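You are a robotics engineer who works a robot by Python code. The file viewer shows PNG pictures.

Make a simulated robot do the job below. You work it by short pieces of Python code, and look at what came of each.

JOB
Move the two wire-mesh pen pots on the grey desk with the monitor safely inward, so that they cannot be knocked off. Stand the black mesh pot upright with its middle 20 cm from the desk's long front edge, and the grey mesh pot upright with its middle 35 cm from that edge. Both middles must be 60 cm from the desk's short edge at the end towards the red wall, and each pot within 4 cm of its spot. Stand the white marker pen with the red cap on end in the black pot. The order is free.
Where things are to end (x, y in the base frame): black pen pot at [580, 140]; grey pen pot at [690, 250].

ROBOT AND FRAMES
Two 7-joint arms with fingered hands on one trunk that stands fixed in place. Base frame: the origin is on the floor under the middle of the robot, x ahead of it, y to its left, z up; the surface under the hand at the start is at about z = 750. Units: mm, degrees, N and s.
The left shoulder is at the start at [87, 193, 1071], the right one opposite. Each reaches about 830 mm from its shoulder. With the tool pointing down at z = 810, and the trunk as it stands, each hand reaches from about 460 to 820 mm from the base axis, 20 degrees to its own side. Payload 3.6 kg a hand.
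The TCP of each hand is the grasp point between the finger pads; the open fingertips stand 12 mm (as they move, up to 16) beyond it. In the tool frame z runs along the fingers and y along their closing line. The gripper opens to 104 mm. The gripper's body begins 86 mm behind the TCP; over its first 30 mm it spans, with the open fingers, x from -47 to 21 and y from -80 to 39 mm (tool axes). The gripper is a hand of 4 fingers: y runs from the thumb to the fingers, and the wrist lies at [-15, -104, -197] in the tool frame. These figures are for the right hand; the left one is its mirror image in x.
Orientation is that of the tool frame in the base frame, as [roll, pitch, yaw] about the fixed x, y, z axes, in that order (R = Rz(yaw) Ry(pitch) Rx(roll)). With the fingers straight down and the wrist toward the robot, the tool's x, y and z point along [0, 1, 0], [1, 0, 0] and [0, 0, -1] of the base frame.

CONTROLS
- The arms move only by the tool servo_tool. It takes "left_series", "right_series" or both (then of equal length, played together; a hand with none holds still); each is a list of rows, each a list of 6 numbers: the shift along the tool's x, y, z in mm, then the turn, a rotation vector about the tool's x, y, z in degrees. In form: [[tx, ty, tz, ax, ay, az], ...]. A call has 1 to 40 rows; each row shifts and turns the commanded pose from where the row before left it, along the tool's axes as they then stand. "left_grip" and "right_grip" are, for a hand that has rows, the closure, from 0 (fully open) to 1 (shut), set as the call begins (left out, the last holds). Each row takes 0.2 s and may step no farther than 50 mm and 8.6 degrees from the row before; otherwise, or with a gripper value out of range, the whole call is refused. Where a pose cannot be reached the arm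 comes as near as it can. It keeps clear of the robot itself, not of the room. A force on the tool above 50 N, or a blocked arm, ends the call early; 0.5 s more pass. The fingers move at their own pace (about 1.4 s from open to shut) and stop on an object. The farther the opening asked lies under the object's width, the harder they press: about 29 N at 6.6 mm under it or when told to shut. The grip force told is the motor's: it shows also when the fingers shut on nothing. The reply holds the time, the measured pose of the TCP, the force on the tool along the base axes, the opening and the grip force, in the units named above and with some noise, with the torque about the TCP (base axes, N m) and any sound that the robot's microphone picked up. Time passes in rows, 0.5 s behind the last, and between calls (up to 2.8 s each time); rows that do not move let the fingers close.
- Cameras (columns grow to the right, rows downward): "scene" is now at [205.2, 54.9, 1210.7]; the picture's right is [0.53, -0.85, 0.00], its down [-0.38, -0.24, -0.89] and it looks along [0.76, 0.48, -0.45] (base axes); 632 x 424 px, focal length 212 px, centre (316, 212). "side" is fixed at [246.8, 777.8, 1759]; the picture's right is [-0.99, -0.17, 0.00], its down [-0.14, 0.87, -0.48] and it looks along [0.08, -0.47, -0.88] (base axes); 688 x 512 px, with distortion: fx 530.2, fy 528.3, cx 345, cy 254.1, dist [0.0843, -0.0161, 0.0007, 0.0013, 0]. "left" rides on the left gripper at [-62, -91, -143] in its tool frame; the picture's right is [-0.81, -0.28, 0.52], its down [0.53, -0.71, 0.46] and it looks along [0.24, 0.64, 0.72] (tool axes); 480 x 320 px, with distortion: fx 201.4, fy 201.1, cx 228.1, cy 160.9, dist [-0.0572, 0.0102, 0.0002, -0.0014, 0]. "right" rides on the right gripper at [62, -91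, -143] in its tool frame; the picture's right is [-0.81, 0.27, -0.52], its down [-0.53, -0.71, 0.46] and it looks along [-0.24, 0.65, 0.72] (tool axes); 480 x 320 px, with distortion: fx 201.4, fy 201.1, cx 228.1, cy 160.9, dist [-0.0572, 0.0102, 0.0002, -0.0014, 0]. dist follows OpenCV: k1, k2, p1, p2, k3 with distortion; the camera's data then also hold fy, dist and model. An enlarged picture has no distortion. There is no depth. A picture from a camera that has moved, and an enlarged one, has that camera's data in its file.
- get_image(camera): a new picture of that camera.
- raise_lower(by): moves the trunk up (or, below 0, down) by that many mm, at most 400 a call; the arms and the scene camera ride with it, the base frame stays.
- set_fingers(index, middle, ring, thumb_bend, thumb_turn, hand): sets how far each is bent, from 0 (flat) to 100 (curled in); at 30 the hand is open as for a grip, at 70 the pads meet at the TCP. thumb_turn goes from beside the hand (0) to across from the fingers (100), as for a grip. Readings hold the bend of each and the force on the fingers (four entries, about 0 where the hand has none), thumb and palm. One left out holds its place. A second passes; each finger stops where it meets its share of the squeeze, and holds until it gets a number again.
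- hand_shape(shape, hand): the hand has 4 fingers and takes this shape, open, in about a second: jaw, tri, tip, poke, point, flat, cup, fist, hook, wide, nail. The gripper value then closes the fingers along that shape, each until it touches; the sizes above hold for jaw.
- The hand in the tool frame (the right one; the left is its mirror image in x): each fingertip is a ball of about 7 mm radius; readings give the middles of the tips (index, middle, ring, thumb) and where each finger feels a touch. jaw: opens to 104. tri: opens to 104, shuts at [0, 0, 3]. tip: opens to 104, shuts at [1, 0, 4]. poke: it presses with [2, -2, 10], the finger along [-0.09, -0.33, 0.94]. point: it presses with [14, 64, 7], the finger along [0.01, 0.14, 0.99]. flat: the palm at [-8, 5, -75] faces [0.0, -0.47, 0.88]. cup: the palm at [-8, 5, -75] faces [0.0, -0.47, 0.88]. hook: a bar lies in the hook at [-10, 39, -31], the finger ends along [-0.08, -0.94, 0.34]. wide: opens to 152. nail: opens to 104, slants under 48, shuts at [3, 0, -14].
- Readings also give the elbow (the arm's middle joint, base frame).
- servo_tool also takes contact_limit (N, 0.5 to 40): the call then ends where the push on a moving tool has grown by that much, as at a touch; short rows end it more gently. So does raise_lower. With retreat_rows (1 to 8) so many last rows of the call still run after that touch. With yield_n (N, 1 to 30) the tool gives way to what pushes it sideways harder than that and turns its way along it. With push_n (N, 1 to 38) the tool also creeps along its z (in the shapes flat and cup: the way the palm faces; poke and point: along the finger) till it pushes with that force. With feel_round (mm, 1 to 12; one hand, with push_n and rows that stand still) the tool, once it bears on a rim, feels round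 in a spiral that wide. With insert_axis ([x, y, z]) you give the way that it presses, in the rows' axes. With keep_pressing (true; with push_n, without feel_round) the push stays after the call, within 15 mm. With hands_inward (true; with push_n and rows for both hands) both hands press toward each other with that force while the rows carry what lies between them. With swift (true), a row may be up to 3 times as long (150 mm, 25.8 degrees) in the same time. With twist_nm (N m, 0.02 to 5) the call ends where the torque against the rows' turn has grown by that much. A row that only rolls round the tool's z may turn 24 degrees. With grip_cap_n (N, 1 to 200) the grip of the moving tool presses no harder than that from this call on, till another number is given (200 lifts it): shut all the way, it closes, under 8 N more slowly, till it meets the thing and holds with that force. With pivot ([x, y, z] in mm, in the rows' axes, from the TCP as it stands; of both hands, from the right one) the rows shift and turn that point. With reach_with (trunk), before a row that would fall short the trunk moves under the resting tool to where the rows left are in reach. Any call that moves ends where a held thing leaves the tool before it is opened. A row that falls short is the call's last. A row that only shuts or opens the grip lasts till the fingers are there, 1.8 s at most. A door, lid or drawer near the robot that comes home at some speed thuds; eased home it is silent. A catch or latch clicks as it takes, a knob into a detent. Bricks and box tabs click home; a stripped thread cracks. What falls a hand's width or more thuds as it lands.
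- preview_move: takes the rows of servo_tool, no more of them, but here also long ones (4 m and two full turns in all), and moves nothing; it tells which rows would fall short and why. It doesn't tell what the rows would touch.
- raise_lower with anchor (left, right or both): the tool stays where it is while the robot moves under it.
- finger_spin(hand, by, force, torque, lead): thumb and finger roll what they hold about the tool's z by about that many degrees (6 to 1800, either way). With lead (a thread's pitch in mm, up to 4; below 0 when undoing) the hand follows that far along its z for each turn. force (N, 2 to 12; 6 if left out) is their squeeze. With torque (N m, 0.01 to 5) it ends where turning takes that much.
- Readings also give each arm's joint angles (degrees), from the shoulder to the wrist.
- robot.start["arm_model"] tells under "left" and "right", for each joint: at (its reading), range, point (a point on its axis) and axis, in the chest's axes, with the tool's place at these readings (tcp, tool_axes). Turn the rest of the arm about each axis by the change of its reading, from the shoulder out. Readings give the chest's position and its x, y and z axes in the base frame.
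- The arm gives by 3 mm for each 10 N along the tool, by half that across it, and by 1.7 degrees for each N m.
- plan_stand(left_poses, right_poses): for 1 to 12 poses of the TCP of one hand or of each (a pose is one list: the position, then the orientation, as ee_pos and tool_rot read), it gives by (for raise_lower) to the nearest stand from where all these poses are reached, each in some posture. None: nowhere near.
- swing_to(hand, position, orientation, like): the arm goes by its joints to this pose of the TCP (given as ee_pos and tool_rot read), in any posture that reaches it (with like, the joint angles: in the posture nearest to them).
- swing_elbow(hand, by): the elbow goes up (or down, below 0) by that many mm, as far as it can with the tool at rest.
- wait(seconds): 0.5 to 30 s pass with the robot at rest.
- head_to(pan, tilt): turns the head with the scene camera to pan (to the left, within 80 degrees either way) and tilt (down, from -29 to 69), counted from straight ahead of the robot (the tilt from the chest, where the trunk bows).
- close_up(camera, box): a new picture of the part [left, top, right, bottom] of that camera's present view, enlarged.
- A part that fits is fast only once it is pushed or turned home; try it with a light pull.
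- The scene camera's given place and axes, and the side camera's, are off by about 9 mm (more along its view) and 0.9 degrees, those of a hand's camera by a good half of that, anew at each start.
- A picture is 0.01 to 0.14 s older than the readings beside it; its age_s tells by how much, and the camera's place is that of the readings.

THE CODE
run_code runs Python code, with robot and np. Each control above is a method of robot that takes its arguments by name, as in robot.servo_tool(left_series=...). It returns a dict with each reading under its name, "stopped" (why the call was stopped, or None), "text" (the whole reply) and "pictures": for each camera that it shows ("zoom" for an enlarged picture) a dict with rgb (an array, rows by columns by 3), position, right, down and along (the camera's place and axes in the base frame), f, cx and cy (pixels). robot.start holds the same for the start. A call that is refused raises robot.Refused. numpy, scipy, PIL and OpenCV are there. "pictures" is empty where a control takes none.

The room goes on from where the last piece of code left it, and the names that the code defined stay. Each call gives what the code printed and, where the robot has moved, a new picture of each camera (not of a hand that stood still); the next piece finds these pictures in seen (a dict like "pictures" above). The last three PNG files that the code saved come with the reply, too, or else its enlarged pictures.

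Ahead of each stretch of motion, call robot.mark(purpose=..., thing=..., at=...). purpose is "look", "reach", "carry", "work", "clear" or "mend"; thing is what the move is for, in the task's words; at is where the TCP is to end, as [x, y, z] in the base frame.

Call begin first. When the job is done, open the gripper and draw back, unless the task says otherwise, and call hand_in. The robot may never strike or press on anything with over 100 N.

Request:
begin()

```text
The code runs in /workdir/runs/start0.
time: 0.0
left_ee_pos: [384.9, 434.3, 1052.3]
left_tool_rot: [-180.0, 0.0, 90.0]
left_ft_force: [-0.1, 0.2, 1.0]
left_moment: [-0.03, -0.02, -0.02]
left_width: 103.9
left_grasp_force: 0.2
left_shape: jaw
left_bend: [30.0, 30.0, 30.0, 30.0, 97.0]
left_finger forces: [0.0, 0.0, 0.0, 0.0, 0.1, 0.1]
left_fingertips: [[-6.3, 58.2, 3.0], [11.4, 58.7, 4.6], [27.7, 60.4, -0.3], [-0.3, -59.1, 2.2]]
left_joint angles: [28.7, 78.7, 54.0, 115.7, 87.1, -103.3, 16.8]
left_elbow: [97.7, 504.5, 1031.7]
right_ee_pos: [411.8, 79.3, 1119.1]
right_tool_rot: [-180.0, 0.0, 89.9]
right_ft_force: [0.0, -0.3, 0.5]
right_moment: [0.0, -0.02, -0.01]
right_width: 103.5
right_grasp_force: 0.2
right_shape: jaw
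right_bend: [30.0, 30.0, 30.0, 30.0, 97.0]
right_finger forces: [0.0, 0.0, 0.0, 0.0, 0.0, 0.0]
right_fingertips: [[6.3, 58.3, 2.1], [-11.6, 59.0, 4.2], [-27.9, 58.2, -0.6], [-0.1, -58.8, 1.9]]
right_joint angles: [148.9, 6.1, -65.5, 103.2, -97.6, 115.0, -87.3]
right_elbow: [366.0, -200.3, 1212.6]
trunk travel left (down, up): [-300.0, 236.0]
chest position: [70.2, 1.4, 1082.3]
chest axes: [[0.8266, -0.0002, -0.5628], [0.0002, 1.0, 0.0], [0.5628, -0.0001, 0.8266]]
head pan, tilt: [32.2, 26.7]
at 0 s; pictures: scene, right, left, side
```

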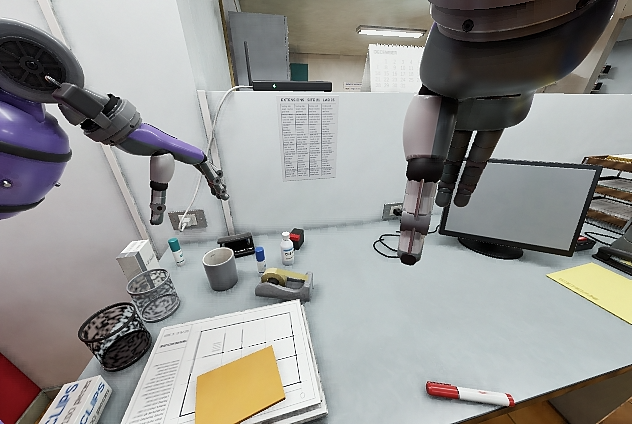

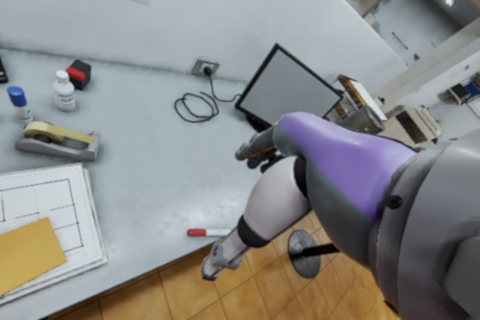

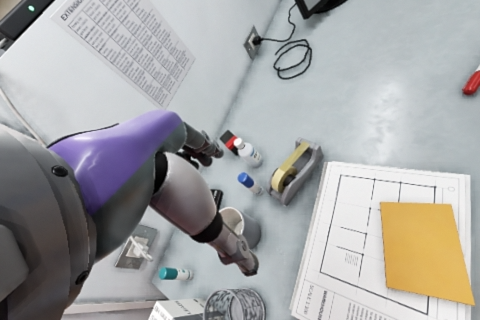

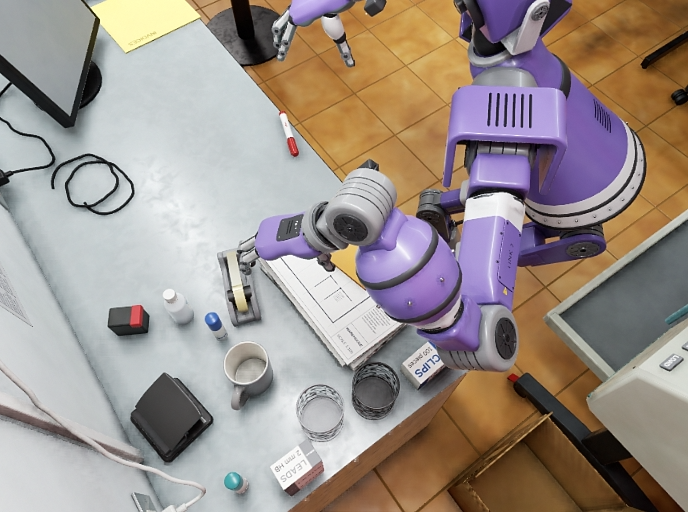

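```python
import numpy as np, json
from PIL import Image
S=robot.start
print(S.keys())
for k,p in S['pictures'].items():
    print(k,{a:(b if a!='rgb' else b.shape) for a,b in p.items()})
print(json.dumps(S['arm_model']))
z1=robot.close_up(camera='side',box=[270,330,470,480])
z2=robot.close_up(camera='scene',box=[50,240,230,390])
z3=robot.close_up(camera='scene',box=[400,350,540,424])
for z in (z1,z2,z3):
    print({a:(b if a!='rgb' else b.shape) for a,b in z['pictures']['zoom'].items()})
```

```text
dict_keys(['stopped', 'text', 'time', 'left_ee_pos', 'left_tool_rot', 'left_ft_force', 'left_moment', 'left_width', 'left_grasp_force', 'left_shape', 'left_bend', 'left_finger forces', 'left_fingertips', 'left_joint angles', 'left_elbow', 'right_ee_pos', 'right_tool_rot', 'right_ft_force', 'right_moment', 'right_width', 'right_grasp_force', 'right_shape', 'right_bend', 'right_finger forces', 'right_fingertips', 'right_joint angles', 'right_elbow', 'trunk travel left (down, up)', 'chest position', 'chest axes', 'head pan, tilt', 'pictures', 'arm_model'])
scene {'position': array([ 205.2,   54.9, 1210.7]), 'right': array([ 0.533 , -0.8461,  0.    ]), 'down': array([-0.3796, -0.2391, -0.8937]), 'along': array([ 0.7562,  0.4764, -0.4486]), 'f': 211.8, 'cx': 316.0, 'cy': 212.0, 'age_s': 0.021, 'rgb': (424, 632, 3)}
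right {'position': array([ 321.9,  140.7, 1263.6]), 'right': array([ 0.2751, -0.8101,  0.5179]), 'down': array([-0.7124, -0.5335, -0.4561]), 'along': array([ 0.6457, -0.2435, -0.7238]), 'f': 201.4, 'cx': 228.1, 'cy': 160.9, 'fy': 201.1, 'dist': array([-0.0572,  0.0102,  0.0002, -0.0014,  0.    ]), 'model': 'radial', 'age_s': 0.052, 'rgb': (320, 480, 3)}
left {'position': array([ 296.4,  370.9, 1196.1]), 'right': array([-0.2753, -0.8107, -0.5166]), 'down': array([-0.7128,  0.5327, -0.4562]), 'along': array([ 0.645 ,  0.2427, -0.7246]), 'f': 201.4, 'cx': 228.1, 'cy': 160.9, 'fy': 201.1, 'dist': array([-0.0572,  0.0102,  0.0002, -0.0014,  0.    ]), 'model': 'radial', 'age_s': 0.029, 'rgb': (320, 480, 3)}
side {'position': array([ 246.8,  777.8, 1759. ]), 'right': array([-0.9863, -0.1652,  0.    ]), 'down': array([-0.145 ,  0.8658, -0.4789]), 'along': array([ 0.0791, -0.4723, -0.8779]), 'f': 530.2, 'cx': 345.0, 'cy': 254.1, 'fy': 528.3, 'dist': array([ 0.0843, -0.0161,  0.0007,  0.0013,  0.    ]), 'model': 'radial', 'age_s': 0.071, 'rgb': (512, 688, 3)}
{"left": {"at": [28.71, 78.7, 53.95, 115.67, 87.1, -103.32, 16.84], "range": [[-66.0, 170.0], [-23.0, 147.0], [-147.0, 147.0], [2.0, 144.0], [-164.0, 164.0], [-115.0, 115.0], [-172.0, 172.0]], "point": [[20.0, 124.6, 0.0], [20.0, 192.6, 0.0], [28.8, 284.4, -16.1], [53.3, 503.2, -25.1], [65.0, 505.0, 70.8], [80.9, 449.8, 258.0], [133.0, 449.7, 240.4]], "axis": [[0.0, -1.0, 0.0], [0.8771, 0.0, 0.4803], [-0.0941, -0.9806, 0.1719], [0.9863, -0.1153, -0.1178], [-0.0812, 0.2819, -0.956], [-0.0933, -0.9571, -0.2743], [-0.9469, 0.0002, 0.3214]], "slides": [false, false, false, false, false, false, false], "tcp": [278.2, 434.7, 153.8], "tool_axes": [[0.0003, 1.0, 0.0], [0.8266, -0.0002, 0.5628], [0.5628, -0.0001, -0.8266]]}, "right":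 {"at": [148.92, 6.13, -65.51, 103.23, -97.56, 115.0, -87.26], "range": [[-66.0, 170.0], [-23.0, 147.0], [-147.0, 147.0], [2.0, 144.0], [-164.0, 164.0], [-115.0, 115.0], [-172.0, 172.0]], "point": [[20.0, -124.6, 0.0], [20.0, -192.6, 0.0], [68.0, -202.6, 79.7], [171.2, -199.6, 274.4], [145.6, -113.1, 309.2], [64.5, 64.2, 327.7], [116.6, 64.2, 310.1]], "axis": [[0.0, -1.0, 0.0], [0.8565, 0.0, -0.5162], [0.5132, -0.1068, 0.8516], [-0.8023, -0.4121, 0.4318], [-0.4142, 0.9053, 0.0945], [-0.3205, -0.0479, -0.946], [0.9471, 0.0, -0.3209]], "slides": [false, false, false, false, false, false, false], "tcp": [261.9, 79.1, 223.6], "tool_axes": [[0.0, 1.0, -0.0002], [0.8263, 0.0001, 0.5633], [0.5633, -0.0001, -0.8263]]}}
{'position': array([ 246.8,  777.8, 1759. ]), 'right': array([-0.9863, -0.1652,  0.    ]), 'down': array([-0.145 ,  0.8658, -0.4789]), 'along': array([ 0.0791, -0.4723, -0.8779]), 'f': 1830.3, 'cx': 258.9, 'cy': -261.1, 'age_s': 0.071, 'rgb': (510, 688, 3)}
{'position': array([ 205.2,   54.9, 1210.7]), 'right': array([ 0.533 , -0.8461,  0.    ]), 'down': array([-0.3796, -0.2391, -0.8937]), 'along': array([ 0.7562,  0.4764, -0.4486]), 'f': 598.7, 'cx': 813.5, 'cy': -79.1, 'age_s': 0.021, 'rgb': (424, 632, 3)}
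{'position': array([ 205.2,   54.9, 1210.7]), 'right': array([ 0.533 , -0.8461,  0.    ]), 'down': array([-0.3796, -0.2391, -0.8937]), 'along': array([ 0.7562,  0.4764, -0.4486]), 'f': 956.1, 'cx': -379.2, 'cy': -533.0, 'age_s': 0.021, 'rgb': (424, 632, 3)}
at 0 s; pictures: 002_zoom.png, 003_zoom.png, 004_zoom.png
```

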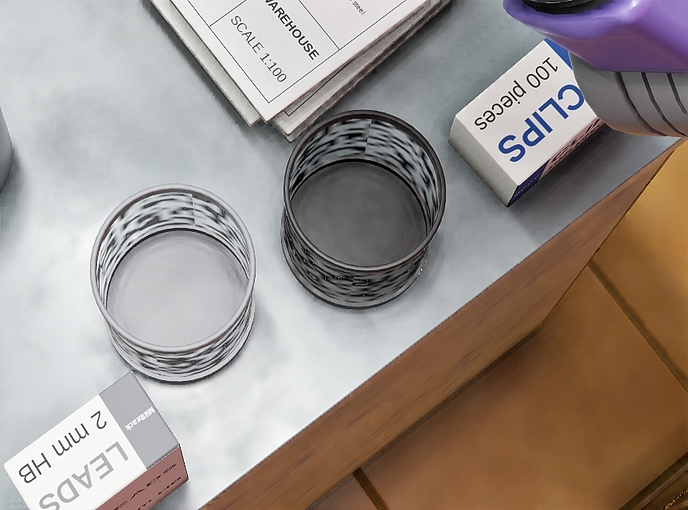

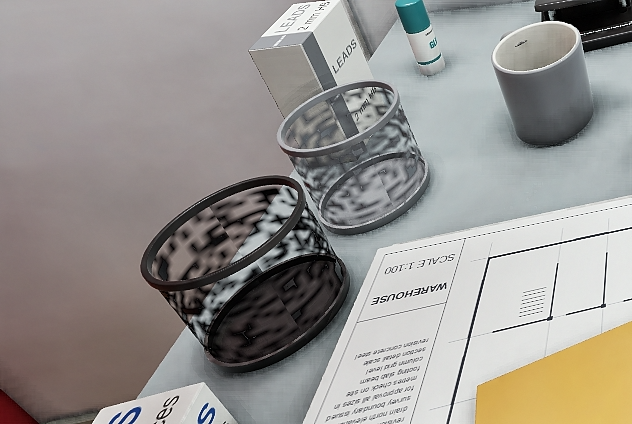

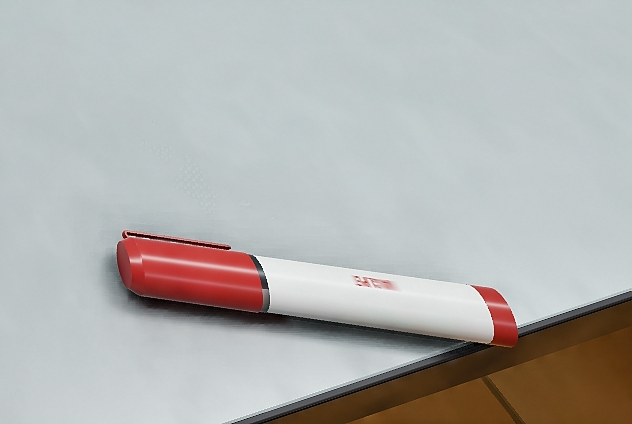

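```python
import cv2
from scipy.spatial.transform import Rotation as Rot
from scipy.optimize import least_squares
np.set_printoptions(precision=1,suppress=True)
def ray(p,u,v):
    fy=p.get('fy',p['f'])
    if 'dist' in p:
        K=np.array([[p['f'],0,p['cx']],[0,fy,p['cy']],[0,0,1.]])
        x,y=cv2.undistortPointsIter(np.array([[[u,v]]],float),K,np.array(p['dist'],float),None,None,(3,50,1e-9))[0,0]
    else: x,y=(u-p['cx'])/p['f'],(v-p['cy'])/fy
    d=x*np.array(p['right'])+y*np.array(p['down'])+np.array(p['along'])
    return np.array(p['position'],float),d/np.linalg.norm(d)
def onz(p,u,v,z):
    o,d=ray(p,u,v); return o+d*(z-o[2])/d[2]
def proj(p,X):
    X=np.atleast_2d(X)-np.array(p['position'])
    z=X@np.array(p['along']); x=X@np.array(p['right'])/z; y=X@np.array(p['down'])/z
    if 'dist' in p:
        k1,k2,p1,p2,k3=p['dist']; r2=x*x+y*y; s=1+k1*r2+k2*r2**2+k3*r2**3
        x,y=x*s+2*p1*x*y+p2*(r2+2*x*x),y*s+p1*(r2+2*y*y)+2*p2*x*y
    return np.c_[p['f']*x+p['cx'],p.get('fy',p['f'])*y+p['cy']]
def tri(*obs):
    A=np.zeros((3,3));b=np.zeros(3);rs=[ray(*o) for o in obs]
    for o,d in rs:
        M=np.eye(3)-np.outer(d,d);A+=M;b+=M@o
    X=np.linalg.solve(A,b)
    return X,[round(float(np.linalg.norm(np.cross(X-o,d))),1) for o,d in rs]
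P0=S['pictures'];Z1=z1['pictures']['zoom'];Z2=z2['pictures']['zoom'];Z3=z3['pictures']['zoom']
print('black rim',tri((Z1,365,191),(Z2,222,234)))
print('grey rim',tri((Z1,173,268),(Z2,338,118)))
print('marker cap',tri((P0['side'],295,155),(Z3,122,264),(P0['right'],188,233)))
print('marker end',tri((P0['side'],282,112),(Z3,508,320)))
for n,uv in dict(corner=(686,139),e1=(196,510)).items(): print(n,onz(Z1,*uv,750))
for uv in [(186,0),(250,75),(335,175)]: print('front',onz(P0['side'],*uv,750))
for uv in [(228,423),(630,293)]: print('front',onz(Z3,*uv,750))
for X in ([580,140,750],[690,250,750]):
    print([ (k,proj(p,X)) for k,p in P0.items()])
zs=robot.close_up(camera='side',box=[240,90,340,180]);Z4=zs['pictures']['zoom']
zs=robot.close_up(camera='side',box=[90,180,470,512]);Z5=zs['pictures']['zoom']
zs=robot.close_up(camera='scene',box=[100,200,360,424]);Z6=zs['pictures']['zoom']
```

```text
black rim (array([225.9, 531.5, 842.7]), [8.2, 8.2])
grey rim (array([315.3, 585.5, 842.4]), [6.9, 6.9])
marker cap (array([495.6,  -9.3, 744.2]), [9.5, 8.1, 6.6])
marker end (array([ 561.9, -150.4,  733.5]), [7.0, 7.0])
corner [ 59.1 447.6 750. ]
e1 [295.3 682.6 750. ]
front [ 922.2 -507.1  750. ]
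front [ 672.7 -254.   750. ]
front [396.2  28.7 750. ]
front [450.7 -48.1 750. ]
front [ 579.2 -180.3  750. ]
[('scene', array([[367. , 311.4]])), ('right', array([[155.8, 179.7]])), ('left', array([[374.6, 108.5]])), ('side', array([[247.2, 202.9]]))]
[('scene', array([[345.7, 269.6]])), ('right', array([[141.4, 131.4]])), ('left', array([[307.9, 109.7]])), ('side', array([[185.4, 236.9]]))]
at 0 s; pictures: 005_zoom.png, 006_zoom.png, 007_zoom.png
```

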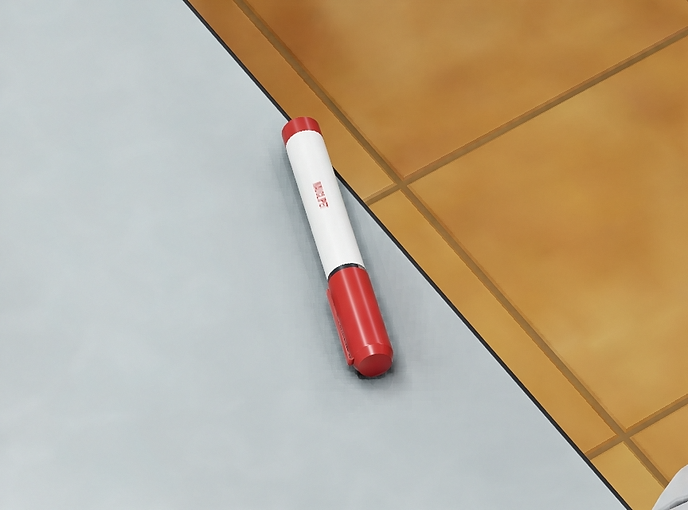

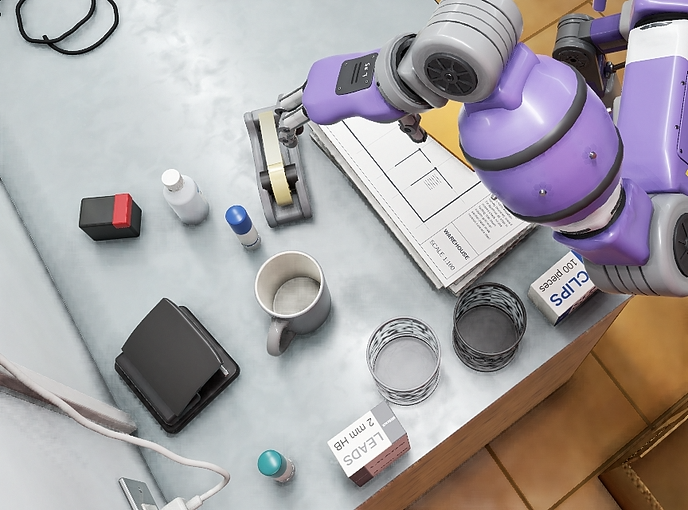

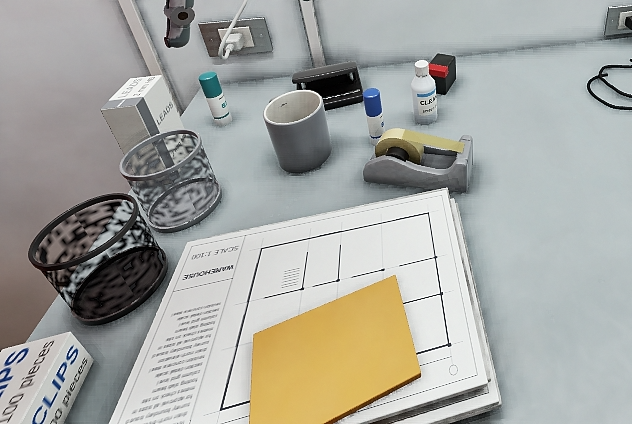

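```python
ZZ={}
def cu(name,cam,box):
    r=robot.close_up(camera=cam,box=box); ZZ[name]=r['pictures']['zoom']; return ZZ[name]
cu('l1','left',[260,130,480,320]); cu('r1','right',[0,110,220,310]); cu('s1','scene',[110,280,340,424])
```

```text
at 0 s; pictures: 008_zoom.png, 009_zoom.png, 010_zoom.png
```

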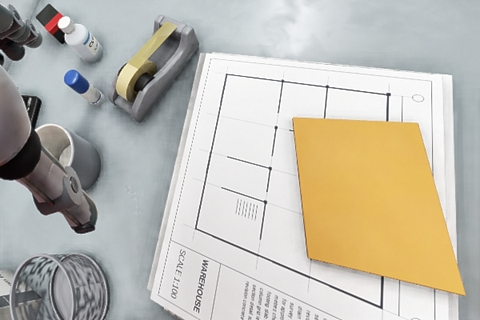

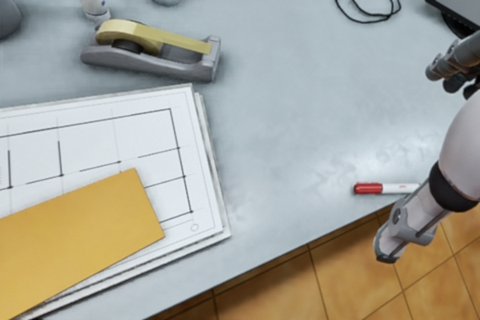

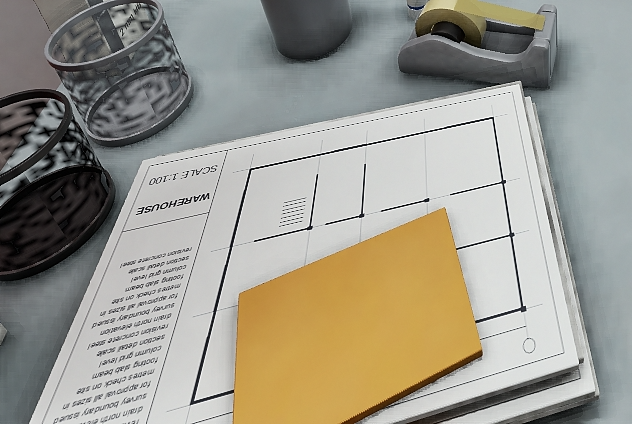

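```python
cu('d1','side',[210,215,410,375]); cu('d2','side',[260,0,380,90]); cu('s2','scene',[130,130,330,310])
for h in ('left','right'):
    Rm=Rot.from_euler('xyz',S[h+'_tool_rot'],degrees=True).as_matrix()
    T=np.array(S[h+'_fingertips'])@Rm.T+S[h+'_ee_pos']
    print(h,T)
    for n in ('d1','d2','s2'): print(n,proj(ZZ[n],T))
    print(proj(P0['scene'],T))
```

```text
left [[ 443.1  428.  1049.3]
 [ 443.6  445.7 1047.7]
 [ 445.3  462.  1052.6]
 [ 325.8  434.  1050.1]]
d1 [[169.3 142.9]
 [159.6 177. ]
 [145.7 202.6]
 [409.6 189.8]]
d2 [[ -30.7 1484.1]
 [ -48.3 1546. ]
 [ -73.5 1592.4]
 [ 405.4 1569.2]]
s2 [[299.5 152.3]
 [287.5 149.8]
 [276.7 140.5]
 [146.5 203.5]]
[[223.  194.6]
 [217.9 193.6]
 [213.3 189.6]
 [158.  216.4]]
right [[ 470.1   85.5 1117. ]
 [ 470.8   67.6 1114.9]
 [ 470.    51.3 1119.7]
 [ 353.    79.3 1117.2]]
d1 [[ 257.8 -478.2]
 [ 264.3 -498.2]
 [ 271.4 -525.7]
 [ 474.6 -461. ]]
d2 [[129.9 356.9]
 [141.6 320.5]
 [154.6 270.6]
 [523.5 388.2]]
s2 [[742.5 146.3]
 [779.8 156.8]
 [819.1 155. ]
 [694.  258.4]]
[[411.1 192.1]
 [426.9 196.5]
 [443.6 195.8]
 [390.5 239.7]]
at 0 s; pictures: 011_zoom.png, 012_zoom.png, 013_zoom.png
```

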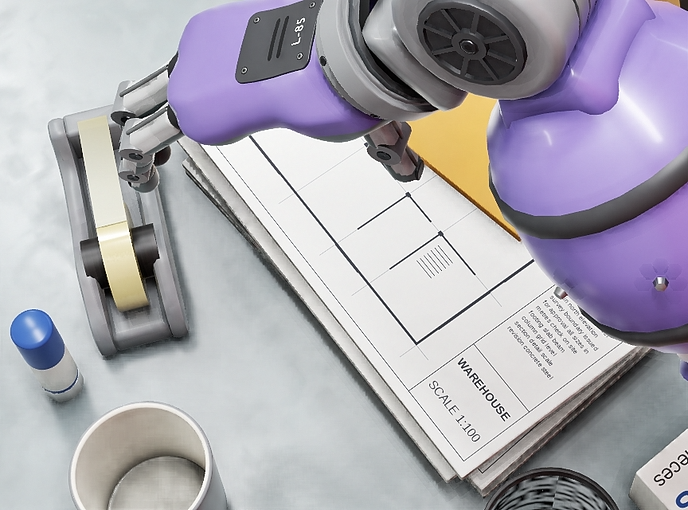

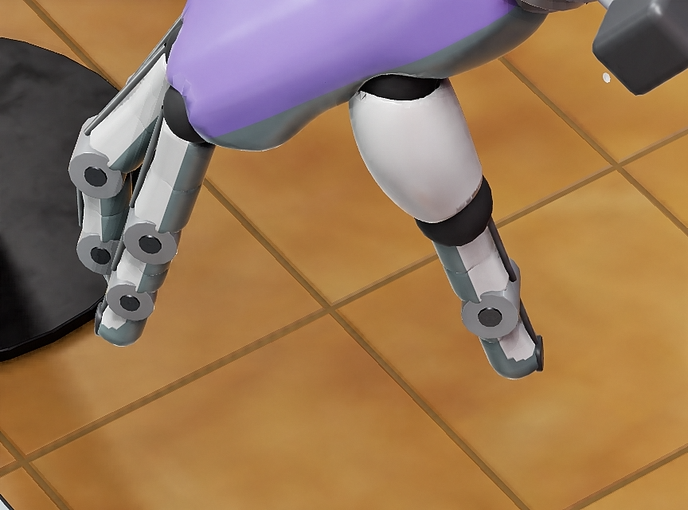

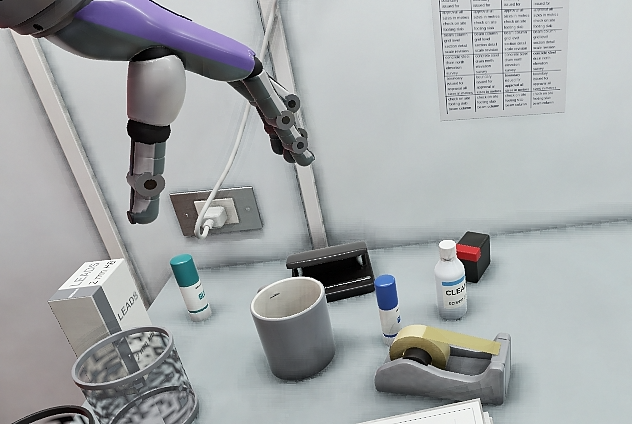

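```python
ZZ.update(Z1=Z1,Z2=Z2,Z3=Z3,Z4=Z4,Z5=Z5,Z6=Z6)
camof=dict(Z1='side',Z4='side',Z5='side',d1='side',d2='side',Z2='scene',Z3='scene',Z6='scene',s1='scene',s2='scene',l1='left',r1='right')
pts={
'A':dict(d1=(417,344),s1=(250,169),l1=(196,229)),
'B':dict(s1=(493,118),l1=(226,74),r1=(170,108)),
'C':dict(d1=(440,234),s1=(310,228),l1=(265,202)),
'D':dict(d1=(408,195),s1=(362,216),l1=(270,168),r1=(10,187)),
'E':dict(s1=(427,200),l1=(276,127),r1=(62,175)),
'F':dict(s1=(445,208),l1=(293,118),r1=(135,168)),
'G':dict(s1=(482,354),l1=(419,123),r1=(164,236)),
'H':dict(s1=(239,293),l1=(308,258)),
'circ':dict(s1=(529,345),l1=(418,98),r1=(194,227)),
'wc':dict(s1=(523,309),l1=(388,94),r1=(191,212)),
'pc':dict(d1=(462,478),s1=(143,160),l1=(150,298)),
'blue':dict(d1=(30,325),s2=(385,278),l1=(71,76)),
'teal':dict(Z5=(270,462),s2=(181,259)),
'bottle':dict(Z5=(171,177),s2=(447,243),l1=(64,22)),
'mug':dict(Z5=(289,284),s2=(288,298)),
'mtip':dict(Z4=(374,365),Z3=(124,265),r1=(354,188)),
'mband':dict(Z4=(346,274),Z3=(258,285),r1=(383,188)),
'mend':dict(Z4=(300,127),Z3=(503,318)),
'leads':dict(Z1=(133,371),Z2=(249,51)),
}
def tips(r,h):
    Rm=Rot.from_euler('xyz',r[h+'_tool_rot'],degrees=True).as_matrix()
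    return np.array(r[h+'_fingertips'])@Rm.T+r[h+'_ee_pos']
TL,TR=tips(S,'left'),tips(S,'right')
known=[('d2',(513,357),TR[3]),('d2',(120,324),TR[0]),('s2',(143,209),TL[3]),('s2',(305,157),TL[0]),('d1',(408,168),TL[3]),('d1',(145,180),TL[2])]
cams=['side','scene','left','right']
def corr(p,c):
    q=dict(p);A=np.array([p['right'],p['down'],p['along']]).T
    q['position']=np.array(p['position'])+A@c[:3]
    B=A@Rot.from_rotvec(np.radians(c[3:])).as_matrix()
    q['right'],q['down'],q['along']=B.T
    return q
names=list(pts)
X0=np.array([tri(*[(ZZ[k],*uv) for k,uv in pts[n].items()])[0] for n in names])
def res(x):
    C={c:x[6*i:6*i+6] for i,c in enumerate(cams)};X=x[24:].reshape(-1,3);r=[]
    Q={k:corr(ZZ[k],C[camof[k]]) for k in camof}
    for n,Xi in zip(names,X):
        for k,uv in pts[n].items(): r+=list((proj(Q[k],Xi)[0]-uv)/(2.5 if n in('mtip','mband','mend','mug','blue','teal','bottle') else 1.0))
    for k,uv,Xi in known:
        dist=np.linalg.norm(Xi-Q[k]['position'])
        r+=list((proj(Q[k],Xi)[0]-uv)/(2.0*Q[k]['f']/dist))
    for c in cams:
        s=1 if c in('side','scene') else .6
        r+=list(C[c][:3]/(np.array([4,4,8])*s))+list(C[c][3:]/(.55*s))
    return np.array(r)
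sol=least_squares(res,np.r_[np.zeros(24),X0.ravel()],loss='soft_l1')
CC={c:sol.x[6*i:6*i+6] for i,c in enumerate(cams)}
np.set_printoptions(precision=2)
print(CC,sol.cost)
for n,X in zip(names,sol.x[24:].reshape(-1,3)):print(n,X)
print(res(sol.x))
Q={k:corr(ZZ[k],CC[camof[k]]) for k in camof}
```

```text
{'side': array([ 1.53,  1.76, -9.71, -0.62,  0.12, -0.04]), 'scene': array([-2.23, -3.94, 13.08,  0.24, -0.47, -0.25]), 'left': array([ 1.45,  0.62, -7.91, -0.17,  0.04, -0.08]), 'right': array([-1.63,  0.  , -2.64, -0.16, -0.05,  0.51])} 188.94857044091327
A [326.15 423.16 785.26]
B [464.12 296.24 782.19]
C [324.44 347.42 784.06]
D [349.25 323.72 784.37]
E [381.87 292.6  785.45]
F [383.36 273.9  790.24]
G [333.23 197.58 789.25]
H [273.54 345.55 791.66]
circ [352.9  178.44 784.38]
wc [366.24 192.52 783.65]
pc [285.67 501.29 784.08]
blue [545.21 470.5  844.35]
teal [434.13 729.92 840.87]
bottle [629.84 443.07 858.54]
mug [461.82 542.67 839.72]
mtip [493.57   2.93 751.14]
mband [515.33 -42.85 751.28]
mend [ 554.   -122.42  750.56]
leads [322.21 655.54 881.21]
[ -0.31  -0.14  -0.42   0.3   -0.12  -0.21   0.59   0.16  -0.18  -0.46
  -1.68   0.13   0.19   0.27   0.07  -0.2    0.35  -0.26   0.46   0.12
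  -0.83  -0.17   0.39   0.46  47.16  -9.9   -1.36   0.06   0.54   0.49
  53.14 -11.96   0.45   0.31  -0.23  -1.13  -2.76   0.14   0.58  -0.45
  -0.15   0.73  -0.04   2.82  -0.12   0.05  -0.01  -0.2    0.2   -0.12
  -0.26  -0.17  -0.25   1.19   0.54  -0.16  -0.04   0.22  -0.58   0.32
  -1.17  -0.15  -0.36   0.25   0.2    0.49  -0.11  -0.13  -0.35   0.49
  -0.27  -0.21  -0.52  -0.21  -0.48   0.33  -0.23  -0.3   -0.41   0.59
  -0.26  -0.25  -0.29  -0.16  -0.24   0.18   0.01  -0.03  -0.15   0.08
   0.66  -0.3    0.25   0.24   0.29  -0.18  -0.31  -0.41  -0.18  -0.33
  -0.25   0.22   1.39   0.26  50.61  -0.93  -0.06  -0.08   0.27   0.12
  -0.65   0.49  -2.12  -0.01  -1.07  -0.23  -0.53  -0.13   0.38   0.44
  -1.21  -1.12   0.21  -0.07  -0.56  -0.99   1.63   0.43  -0.85  -0.46
   0.6    0.26  -1.65  -0.53   0.11  -0.23  -0.68   0.    -0.55  -0.48
  -0.14   1.54]
at 0 s; pictures: none, as the robot has not moved
```

```python
pts['C']['r1']=(10,187);pts['D']['r1']=(62,175);pts['E']['r1']=(119,162);pts.pop('leads')
names=list(pts)
X0=np.array([tri(*[(ZZ[k],*uv) for k,uv in pts[n].items()])[0] for n in names])
sol=least_squares(res,np.r_[np.zeros(24),X0.ravel()],loss='soft_l1')
CC={c:sol.x[6*i:6*i+6] for i,c in enumerate(cams)}
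print(CC,sol.cost,np.abs(res(sol.x)).max())
for n,X in zip(names,sol.x[24:].reshape(-1,3)):print(n,X)
Q={k:corr(ZZ[k],CC[camof[k]]) for k in camof}
def fitcirc(obs,x0):
    def rr(x):
        r=[]
        for q,uvs in obs:
            for uv in uvs:
                X=onz(q,*uv,x[2]); r.append(np.linalg.norm(X[:2]-x[:2])-x[3])
        return r
    s=least_squares(rr,x0);return s.x,np.abs(s.fun).max()
print('black top',fitcirc([(Q['Z1'],[(284,190),(365,110),(446,190),(366,271),(308,133),(424,134)]),(Q['Z2'],[(140,266),(305,195),(280,176),(165,291),(200,198),(250,262)])],[220,530,840,45]))
print('grey top',fitcirc([(Q['Z1'],[(90,268),(175,184),(257,266),(172,353)]),(Q['Z2'],[(276,135),(399,97),(365,81),(305,157),(315,97),(365,139)])],[310,580,840,45]))
print('black bot',fitcirc([(Q['Z1'],[(281,235),(355,308),(310,292),(410,286)]),(Q['Z2'],[(210,362),(240,373),(300,350),(349,285),(335,318)])],[220,530,750,45]))
print('grey bot',fitcirc([(Q['Z1'],[(180,383),(254,315),(120,360),(235,358)]),(Q['Z2'],[(322,225),(350,235),(400,217),(430,178)])],[310,580,750,45]))
cu('p1','scene',[70,290,165,380]);cu('p2','scene',[115,255,195,330]);cu('p3','side',[285,350,410,450]);
```

```text
{'side': array([-0.93,  2.11, -7.9 , -0.58,  0.22,  0.14]), 'scene': array([-3.29, -1.76, 14.28,  0.58, -0.55, -0.39]), 'left': array([ 0.95,  0.21, -8.08, -0.07,  0.07, -0.04]), 'right': array([-0.59, -1.09, -5.78,  0.15, -0.26,  0.11])} 10.962637899077109 1.7846399540157953
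A [326.94 423.07 786.37]
B [462.92 296.59 785.91]
C [325.03 347.6  785.55]
D [350.26 323.66 785.35]
E [382.91 292.49 786.74]
F [383.05 274.17 792.94]
G [333.42 198.36 792.16]
H [274.37 345.49 792.87]
circ [352.91 179.33 787.6 ]
wc [366.05 193.35 786.91]
pc [286.61 501.03 784.86]
blue [545.08 470.12 846.86]
teal [434.54 728.92 842.88]
bottle [628.69 442.79 861.55]
mug [461.84 542.33 841.57]
mtip [491.87   6.23 756.57]
mband [513.11 -38.77 757.36]
mend [ 550.62 -116.64  757.89]
black top (array([228.93, 544.04, 842.43,  41.97]), np.float64(3.098587202033727))
grey top (array([317.39, 597.2 , 841.59,  42.31]), np.float64(2.2810136290548257))
black bot (array([229.75, 543.51, 747.19,  40.94]), np.float64(0.7693039846267169))
grey bot (array([318.71, 597.67, 747.35,  41.15]), np.float64(0.9506662966861725))
at 0 s; pictures: 014_zoom.png, 015_zoom.png, 016_zoom.png
```

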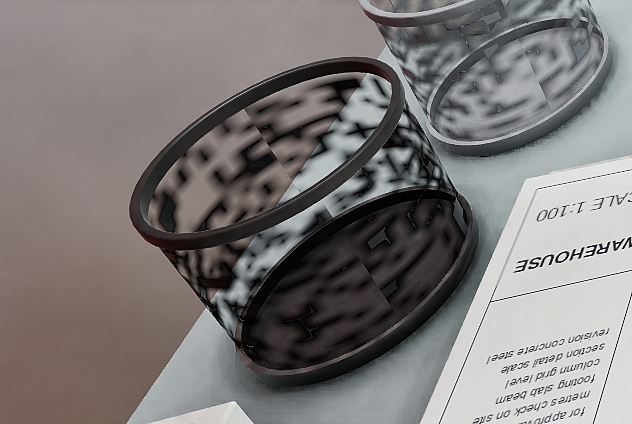

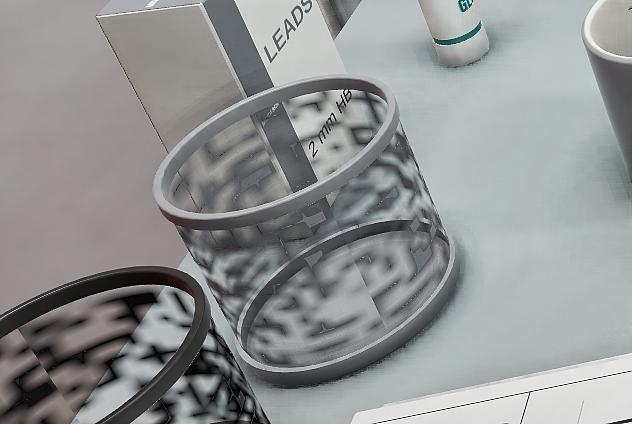

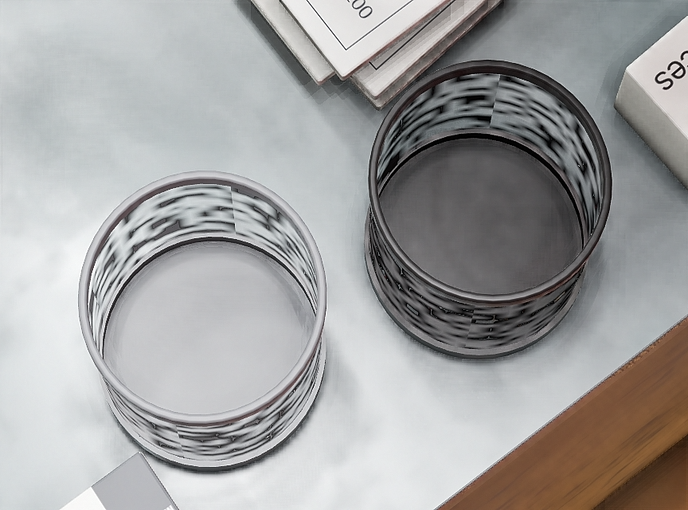

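```python
cu('b1','side',[255,425,345,505]);cu('b2','scene',[105,228,175,298]);cu('b3','scene',[20,360,130,424])
Q={k:corr(ZZ[k],CC[camof.get(k) or ('side' if abs(ZZ[k]['position'][2]-1759)<1 else 'scene')]) for k in ZZ}
PS=corr(P0['side'],CC['side']);PC=corr(P0['scene'],CC['scene'])
for n,uv in dict(corner=(686,139),e1=(196,510)).items(): print(n,onz(Q['Z1'],*uv,748))
for uv in [(183,0),(628,510)]: print('front',onz(Q['Z4'],*uv,748))
for uv in [(228,423),(630,293)]: print('front',onz(Q['Z3'],*uv,748))
RR=Rot.from_euler('xyz',S['right_tool_rot'],degrees=True).as_matrix();pR=np.array(S['right_ee_pos'])
for n,uv,xt in [('idx tip',(120,324),6),('DIP',(130,302),15),('PIP',(150,243),16),('MCP',(185,120),14),('idx inner PIP',(178,255),6),('idx inner prox',(210,150),6),('th IP',(490,316),10),('th MCP',(455,220),4),('th inner',(437,265),0),('th inner2',(415,215),0),('th inner3',(355,140),0),('palm',(300,125),10)]:
    o,d=ray(Q['d2'],*uv);o=RR.T@(o-pR);d=RR.T@d
    print(n,o+d*(xt-o[0])/d[0])
```

```text
corner [ 52.98 462.02 748.  ]
e1 [291.45 697.26 748.  ]
front [ 622.5  -191.16  748.  ]
front [375.22  56.44 748.  ]
front [465.45 -33.27 748.  ]
front [ 595.83 -164.14  748.  ]
idx tip [ 6.   58.46  2.22]
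DIP [ 15.    51.67 -14.78]
PIP [ 16.    43.26 -37.82]
MCP [ 14.    29.96 -78.98]
idx inner PIP [  6.    38.33 -25.86]
idx inner prox [  6.    25.91 -63.47]
th IP [ 10.   -53.77 -20.78]
th MCP [  4.   -42.73 -47.77]
th inner [  0.   -36.65 -27.9 ]
th inner2 [  0.   -30.54 -44.47]
th inner3 [  0.   -14.11 -67.32]
palm [ 10.    -1.13 -78.34]
at 0 s; pictures: 017_zoom.png, 018_zoom.png, 019_zoom.png
```

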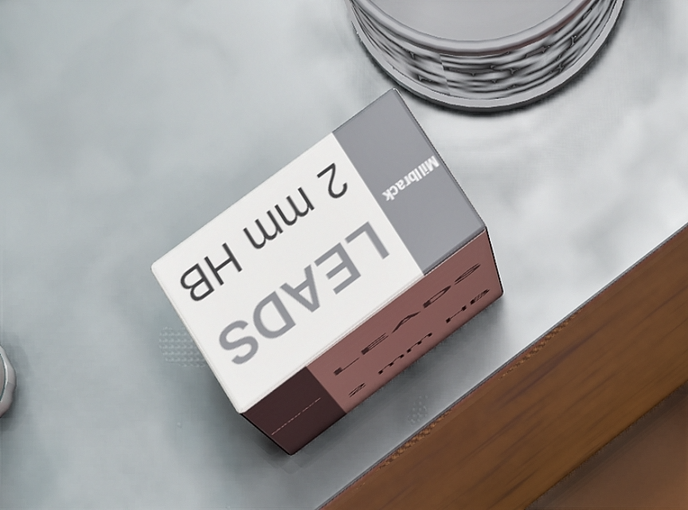

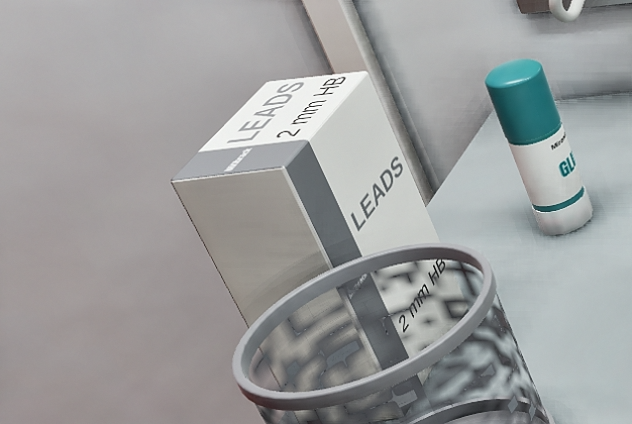

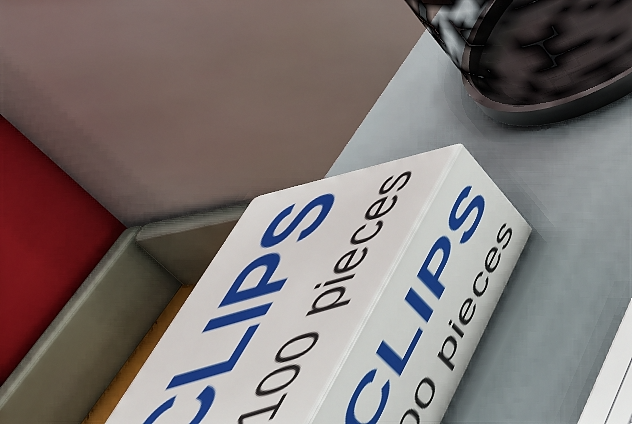

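```python
a=tri((Q['b1'],396,89),(Q['b2'],285,168));print(a)
print(tri((Q['b1'],487,227),(Q['b2'],172,182)),tri((Q['b1'],152,268),(Q['b2'],367,71)),onz(Q['b1'],241,413,a[0][2]))
print('clips',tri((Q['Z1'],456,116),(Q['b3'],461,144)),tri((Q['Z1'],516,187),(Q['b3'],254,198)))
AM=S['arm_model']
def chest(r): return np.array(r['chest position']),np.array(r['chest axes']).T
def fk(h,q,ch):
    m=AM[h];R=np.eye(3);t=np.zeros(3);P=[]
    for i in range(7):
        p=np.array(m['point'][i]);ax=np.array(m['axis'][i]);P.append(R@p+t)
        Ri=Rot.from_rotvec(ax/np.linalg.norm(ax)*np.radians(q[i]-m['at'][i])).as_matrix()
        t=t+R@(p-Ri@p);R=R@Ri
    c,A=ch
    return c+A@(R@np.array(m['tcp'])+t),A@R@np.array(m['tool_axes']).T,np.array(P)@A.T+c
def ik(h,p,Rm,q0,ch,w=0.02):
    lo,hi=np.array(AM[h]['range']).T
    def f(q):
        a,B,_=fk(h,q,ch)
        return np.r_[a-p,np.degrees(Rot.from_matrix(B@Rm.T).as_rotvec())*3,w*(q-q0)]
    s=least_squares(f,np.clip(q0,lo+1.01,hi-1.01),bounds=(lo+1,hi-1))
    return s.x,np.linalg.norm(s.fun[:3]),np.linalg.norm(s.fun[3:6])/3
def down(th): return Rot.from_euler('xyz',[180,0,90+th],degrees=True).as_matrix()
CH=chest(S);qL=np.array(S['left_joint angles']);qR=np.array(S['right_joint angles'])
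np.set_printoptions(precision=1,linewidth=160)
for nm,p,ths in [('black',(229,544,830),(-40,0,80,100,120)),('grey',(318,597,830),(-30,-15,0,15,120,140)),('bd',(580,140,830),(-30,0,30,60)),('gd',(690,250,830),(-30,0,30,60))]:
    for th in ths:
        q,e,er=ik('left',np.array(p,float),down(th),qL,CH)
        print(nm,th,q,round(e,1),round(er,1),fk('left',q,CH)[2][[3,5]].ravel())
```

```text
(array([324.7 , 655.62, 885.48]), [0.1, 0.1])
(array([297.16, 682.89, 885.17]), [0.3, 0.3]) (array([373.44, 704.77, 886.7 ]), [0.2, 0.2]) [346.34 732.   885.48]
clips (array([185.33, 484.33, 794.96]), [0.2, 0.2]) (array([148.83, 517.18, 794.06]), [0.8, 0.8])
black -40 [   7.    43.4   74.7   98.4   87.7 -114.   -65. ] 0.0 0.0 [  -1.4  429.   883.4  158.6  622.6 1027.2]
black 0 [  3.6  32.9  79.5 115.6  73.9 -99.7 -31.1] 0.0 0.0 [ -34.4  387.6  856.5  124.5  559.  1027.2]
black 80 [   1.6   34.2   62.2  136.8   24.8 -111.2   53.5] 0.0 0.0 [ -33.1  390.7  858.5  196.   443.8 1027.2]
black 100 [ -19.1   50.8   61.6  134.2   36.  -114.    94.7] 0.0 0.0 [ -47.4  451.9  954.   232.3  438.7 1027.3]
black 120 [ -41.7   64.2   71.5  128.6   53.3 -114.   127.9] 0.0 0.0 [ -18.3  487.1 1035.2  268.1  446.2 1027.3]
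grey -30 [  15.2   55.9   60.1   81.5   83.8 -100.2  -60.7] 0.0 0.0 [  50.2  466.5  920.6  235.   662.1 1027.2]
grey -15 [ 11.9  51.6  63.7  89.8  78.5 -94.3 -45.8] 0.0 0.0 [  32.8  454.9  906.   221.   638.5 1027.2]
grey 0 [  9.   48.2  65.3  97.7  71.6 -89.3 -29.9] 0.0 0.0 [  17.7  444.3  895.6  213.5  612.  1027.2]
grey 15 [  7.   45.8  65.1 104.8  63.  -86.1 -13. ] 0.0 0.0 [   6.6  436.2  889.   213.2  584.5 1027.2]
grey 120 [  -5.1   76.1   41.2  105.5   47.8 -114.   118.1] 0.0 0.0 [  68.1  501.5 1013.5  357.1  499.2 1027.3]
grey 140 [ -16.5   86.4   45.2   96.    64.  -114.   139.5] 0.0 0.0 [ 100.5  506.7 1055.7  388.3  518.5 1027.3]
bd -30 [-39.7 132.6  60.4 104.8  73.5 -38.   37.5] 0.0 0.0 [ 311.5  406.6 1120.9  497.1  205.3 1027.2]
bd 0 [-41.4 137.2  63.4 109.8  55.6 -59.1  80.9] 0.0 0.0 [ 329.   386.9 1119.5  475.7  155.1 1027.3]
bd 30 [-43.8 146.   66.7 105.9  58.2 -80.6 108.3] 0.0 0.0 [ 357.   346.2 1116.2  482.2  100.9 1027.3]
bd 60 [ -61.3  146.    90.   101.6   54.1 -103.8  123.3] 13.8 6.0 [ 360.5  344.2 1044.4  496.7   89.2 1031. ]
gd -30 [ 88.1  23.6 -13.9  65.7  44.5 -82.7 -24.9] 0.0 0.0 [ 336.7  312.2  923.6  607.   315.2 1027.1]
gd 0 [-43.1 138.6  59.9  77.1  77.3 -41.9  46.5] 0.0 0.0 [ 334.5  381.6 1111.7  585.6  265.1 1027.2]
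gd 30 [-43.3 145.3  59.8  76.5  66.8 -60.5  83.2] 0.0 0.0 [ 354.5  350.8 1115.3  592.1  210.9 1027.3]
gd 60 [  92.8   12.2  -27.7   63.8   -4.8 -103.3   67.7] 0.0 0.0 [ 363.   246.5  932.6  624.7  167.2 1027.2]
at 0 s; pictures: none, as the robot has not moved
```

```python
from scipy.interpolate import CubicSpline, PchipInterpolator
from scipy.spatial.transform import Slerp
last=S
def pose(r,h): return np.array(r[h+'_ee_pos'],float),Rot.from_euler('xyz',r[h+'_tool_rot'],degrees=True).as_matrix()
def path(p0,R0,wps,step=38,astep=7,n=None,rnd=0.45):
    """polyline with rounded corners, eased; wps=[(p,R),...]"""
    P=[np.array(p0,float)]+[np.array(w[0],float) for w in wps];Rs=[R0]+[w[1] for w in wps]
    L=[max(np.linalg.norm(P[i+1]-P[i]),np.degrees(Rot.from_matrix(Rs[i].T@Rs[i+1]).magnitude())*step/astep,1e-3) for i in range(len(wps))]
    s=np.r_[0,np.cumsum(L)];sl=Slerp(s,Rot.from_matrix(Rs))
    def pos(u):
        for i in range(1,len(P)-1):
            r=min(L[i-1],L[i])*rnd
            if abs(u-s[i])<r:
                t=(u-s[i]+r)/(2*r);a=P[i]+(P[i-1]-P[i])*r/L[i-1];b=P[i]+(P[i+1]-P[i])*r/L[i]
                return (1-t)**2*a+2*t*(1-t)*P[i]+t*t*b
        return np.array([np.interp(u,s,[p[k] for p in P]) for k in range(3)])
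    N=n or max(2,int(np.ceil(s[-1]/step))+2)
    v=np.array([min(1,(i+.6)/2.6,(N-1-i+.6)/2.6) for i in range(N)])
    while not n and s[-1]*v.max()/v.sum()>step:
        N+=1;v=np.array([min(1,(i+.6)/2.6,(N-1-i+.6)/2.6) for i in range(N)])
    U=np.minimum(np.cumsum(v)/v.sum()*s[-1],s[-1])
    return [(pos(u),sl(u).as_matrix()) for u in U]
def rows(p0,R0,poses):
    out=[]
    for p,Rm in poses:
        out.append([float(x) for x in np.r_[R0.T@(p-p0),np.degrees(Rot.from_matrix(R0.T@Rm).as_rotvec())]]);p0,R0=p,Rm
    return out
def plan(h,wps,**k):
    p0,R0=pose(last,h);return rows(p0,R0,path(p0,R0,wps,**k))
def show(r,h):
    for k in ('ee_pos','tool_rot','ft_force','moment','width','grasp_force','finger forces','fingertips','joint angles','elbow'): print(k,r[h+'_'+k])
    print('stopped',r['stopped'],'chest',r['chest position'],'t',r['time'])
def go(h,rw,grip=None,**k):
    global last
    a={h+'_series':rw}
    if grip is not None:a[h+'_grip']=grip
    last=robot.servo_tool(**a,**k);return last
G=np.array([317.8,597.3]);B=np.array([229.2,543.8])
Rg=down(-10);pg=np.r_[G,833]-3*Rg[:,0]
rw=plan('left',[(pg+[3,-8,125],Rg),(pg+[0,0,55],Rg)])
pv=robot.preview_move(left_series=rw+[[0,0,55,0,0,0]]);print(len(rw),pv['text'])
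```

```text
10 every row is in reach
left fingertips at the last pose, as now bent (base frame): [[375.0, 579.0, 830.0], [379.0, 595.0, 829.0], [383.0, 612.0, 833.0], [261.0, 605.0, 831.0]]
at 0 s; pictures: scene, side
```

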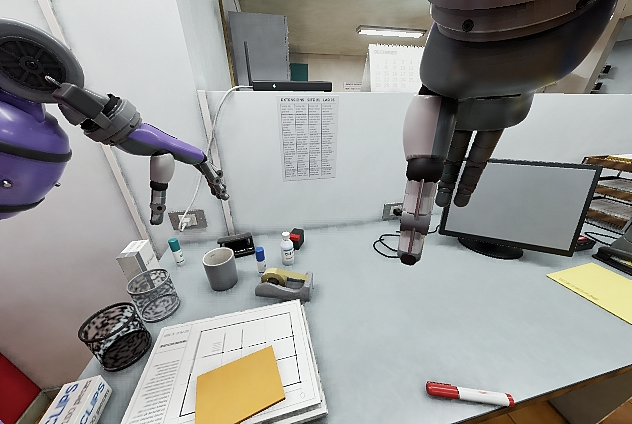

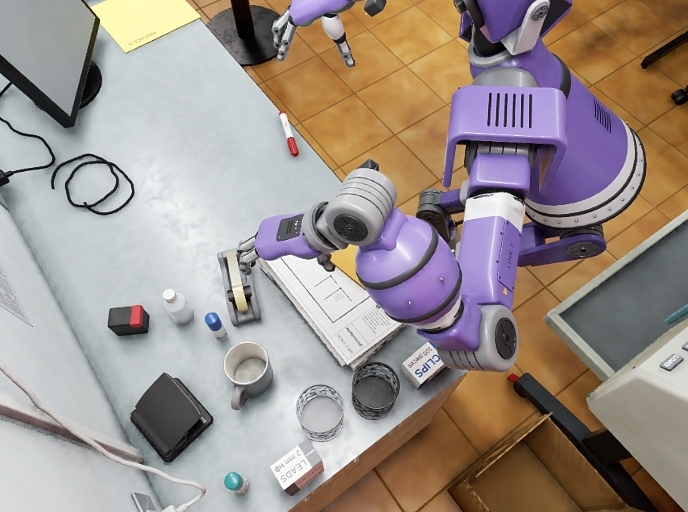

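```python
robot.mark(purpose='reach',thing='grey mesh pen pot',at=[float(x) for x in pg])
r=go('left',rw);show(r,'left')
```

```text
ee_pos [319.4, 595.7, 888.0]
tool_rot [179.9, 0.3, 80.1]
ft_force [0.6, 0.2, 0.5]
moment [-0.02, -0.01, -0.02]
width 103.9
grasp_force 0.2
finger forces [0.1, 0.0, 0.0, 0.1, 0.1, 0.1]
fingertips [[-6.3, 58.2, 3.0], [11.4, 58.7, 4.6], [27.7, 60.4, -0.3], [-0.3, -59.1, 2.2]]
joint angles [11.7, 56.1, 68.4, 92.8, 79.0, -98.2, -35.9]
elbow [39.1, 467.1, 927.3]
stopped None chest [70.0, 0.6, 1083.2] t 2.5
at 2 s; pictures: scene, left, side
```

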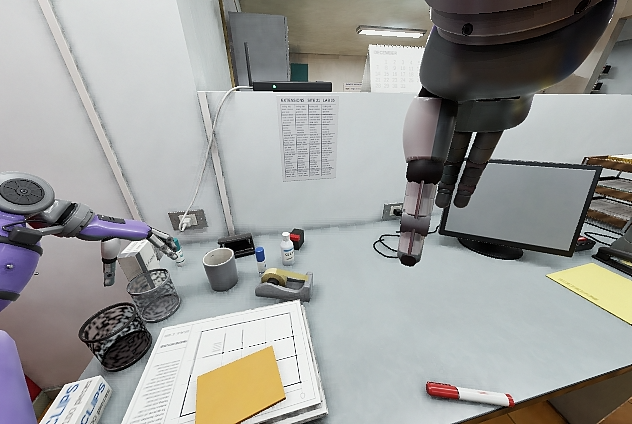

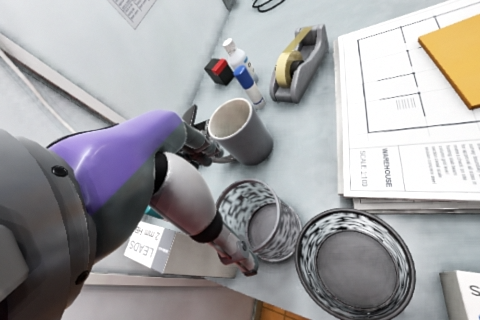

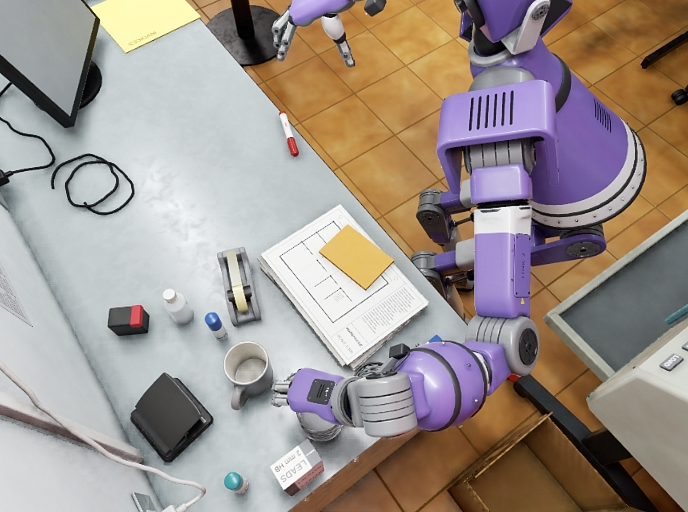

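```python
def circ(c,z,r,n=48): a=np.linspace(0,2*np.pi,n,endpoint=False);return np.c_[c[0]+r*np.cos(a),c[1]+r*np.sin(a),np.full(n,z)]
def overlay(name,cam,sets,fn,sc=2):
    q=corr(ZZ[name],CC[cam]);Q[name]=q
    im=cv2.resize(np.ascontiguousarray(q['rgb']),None,fx=sc,fy=sc,interpolation=cv2.INTER_CUBIC)
    for X,col in sets:
        for u,v in proj(q,X): cv2.circle(im,(int(round((u+.5)*sc)),int(round((v+.5)*sc))),2,col,-1)
    Image.fromarray(im).save(fn)
cu('l2','left',[190,160,430,320]);cu('s3','scene',[85,220,205,330])
sets=[(circ(G,841.6,42.3),(255,0,0)),(circ(B,841.6,42.3),(255,0,0)),(circ(G,748,41.5),(0,255,0)),(circ(B,748,41.5),(0,255,0)),(tips(last,'left'),(255,255,0))]
overlay('l2','left',sets,'o1.png');overlay('s3','scene',sets,'o2.png')
```

```text
at 2 s; pictures: o1.png, o2.png
```

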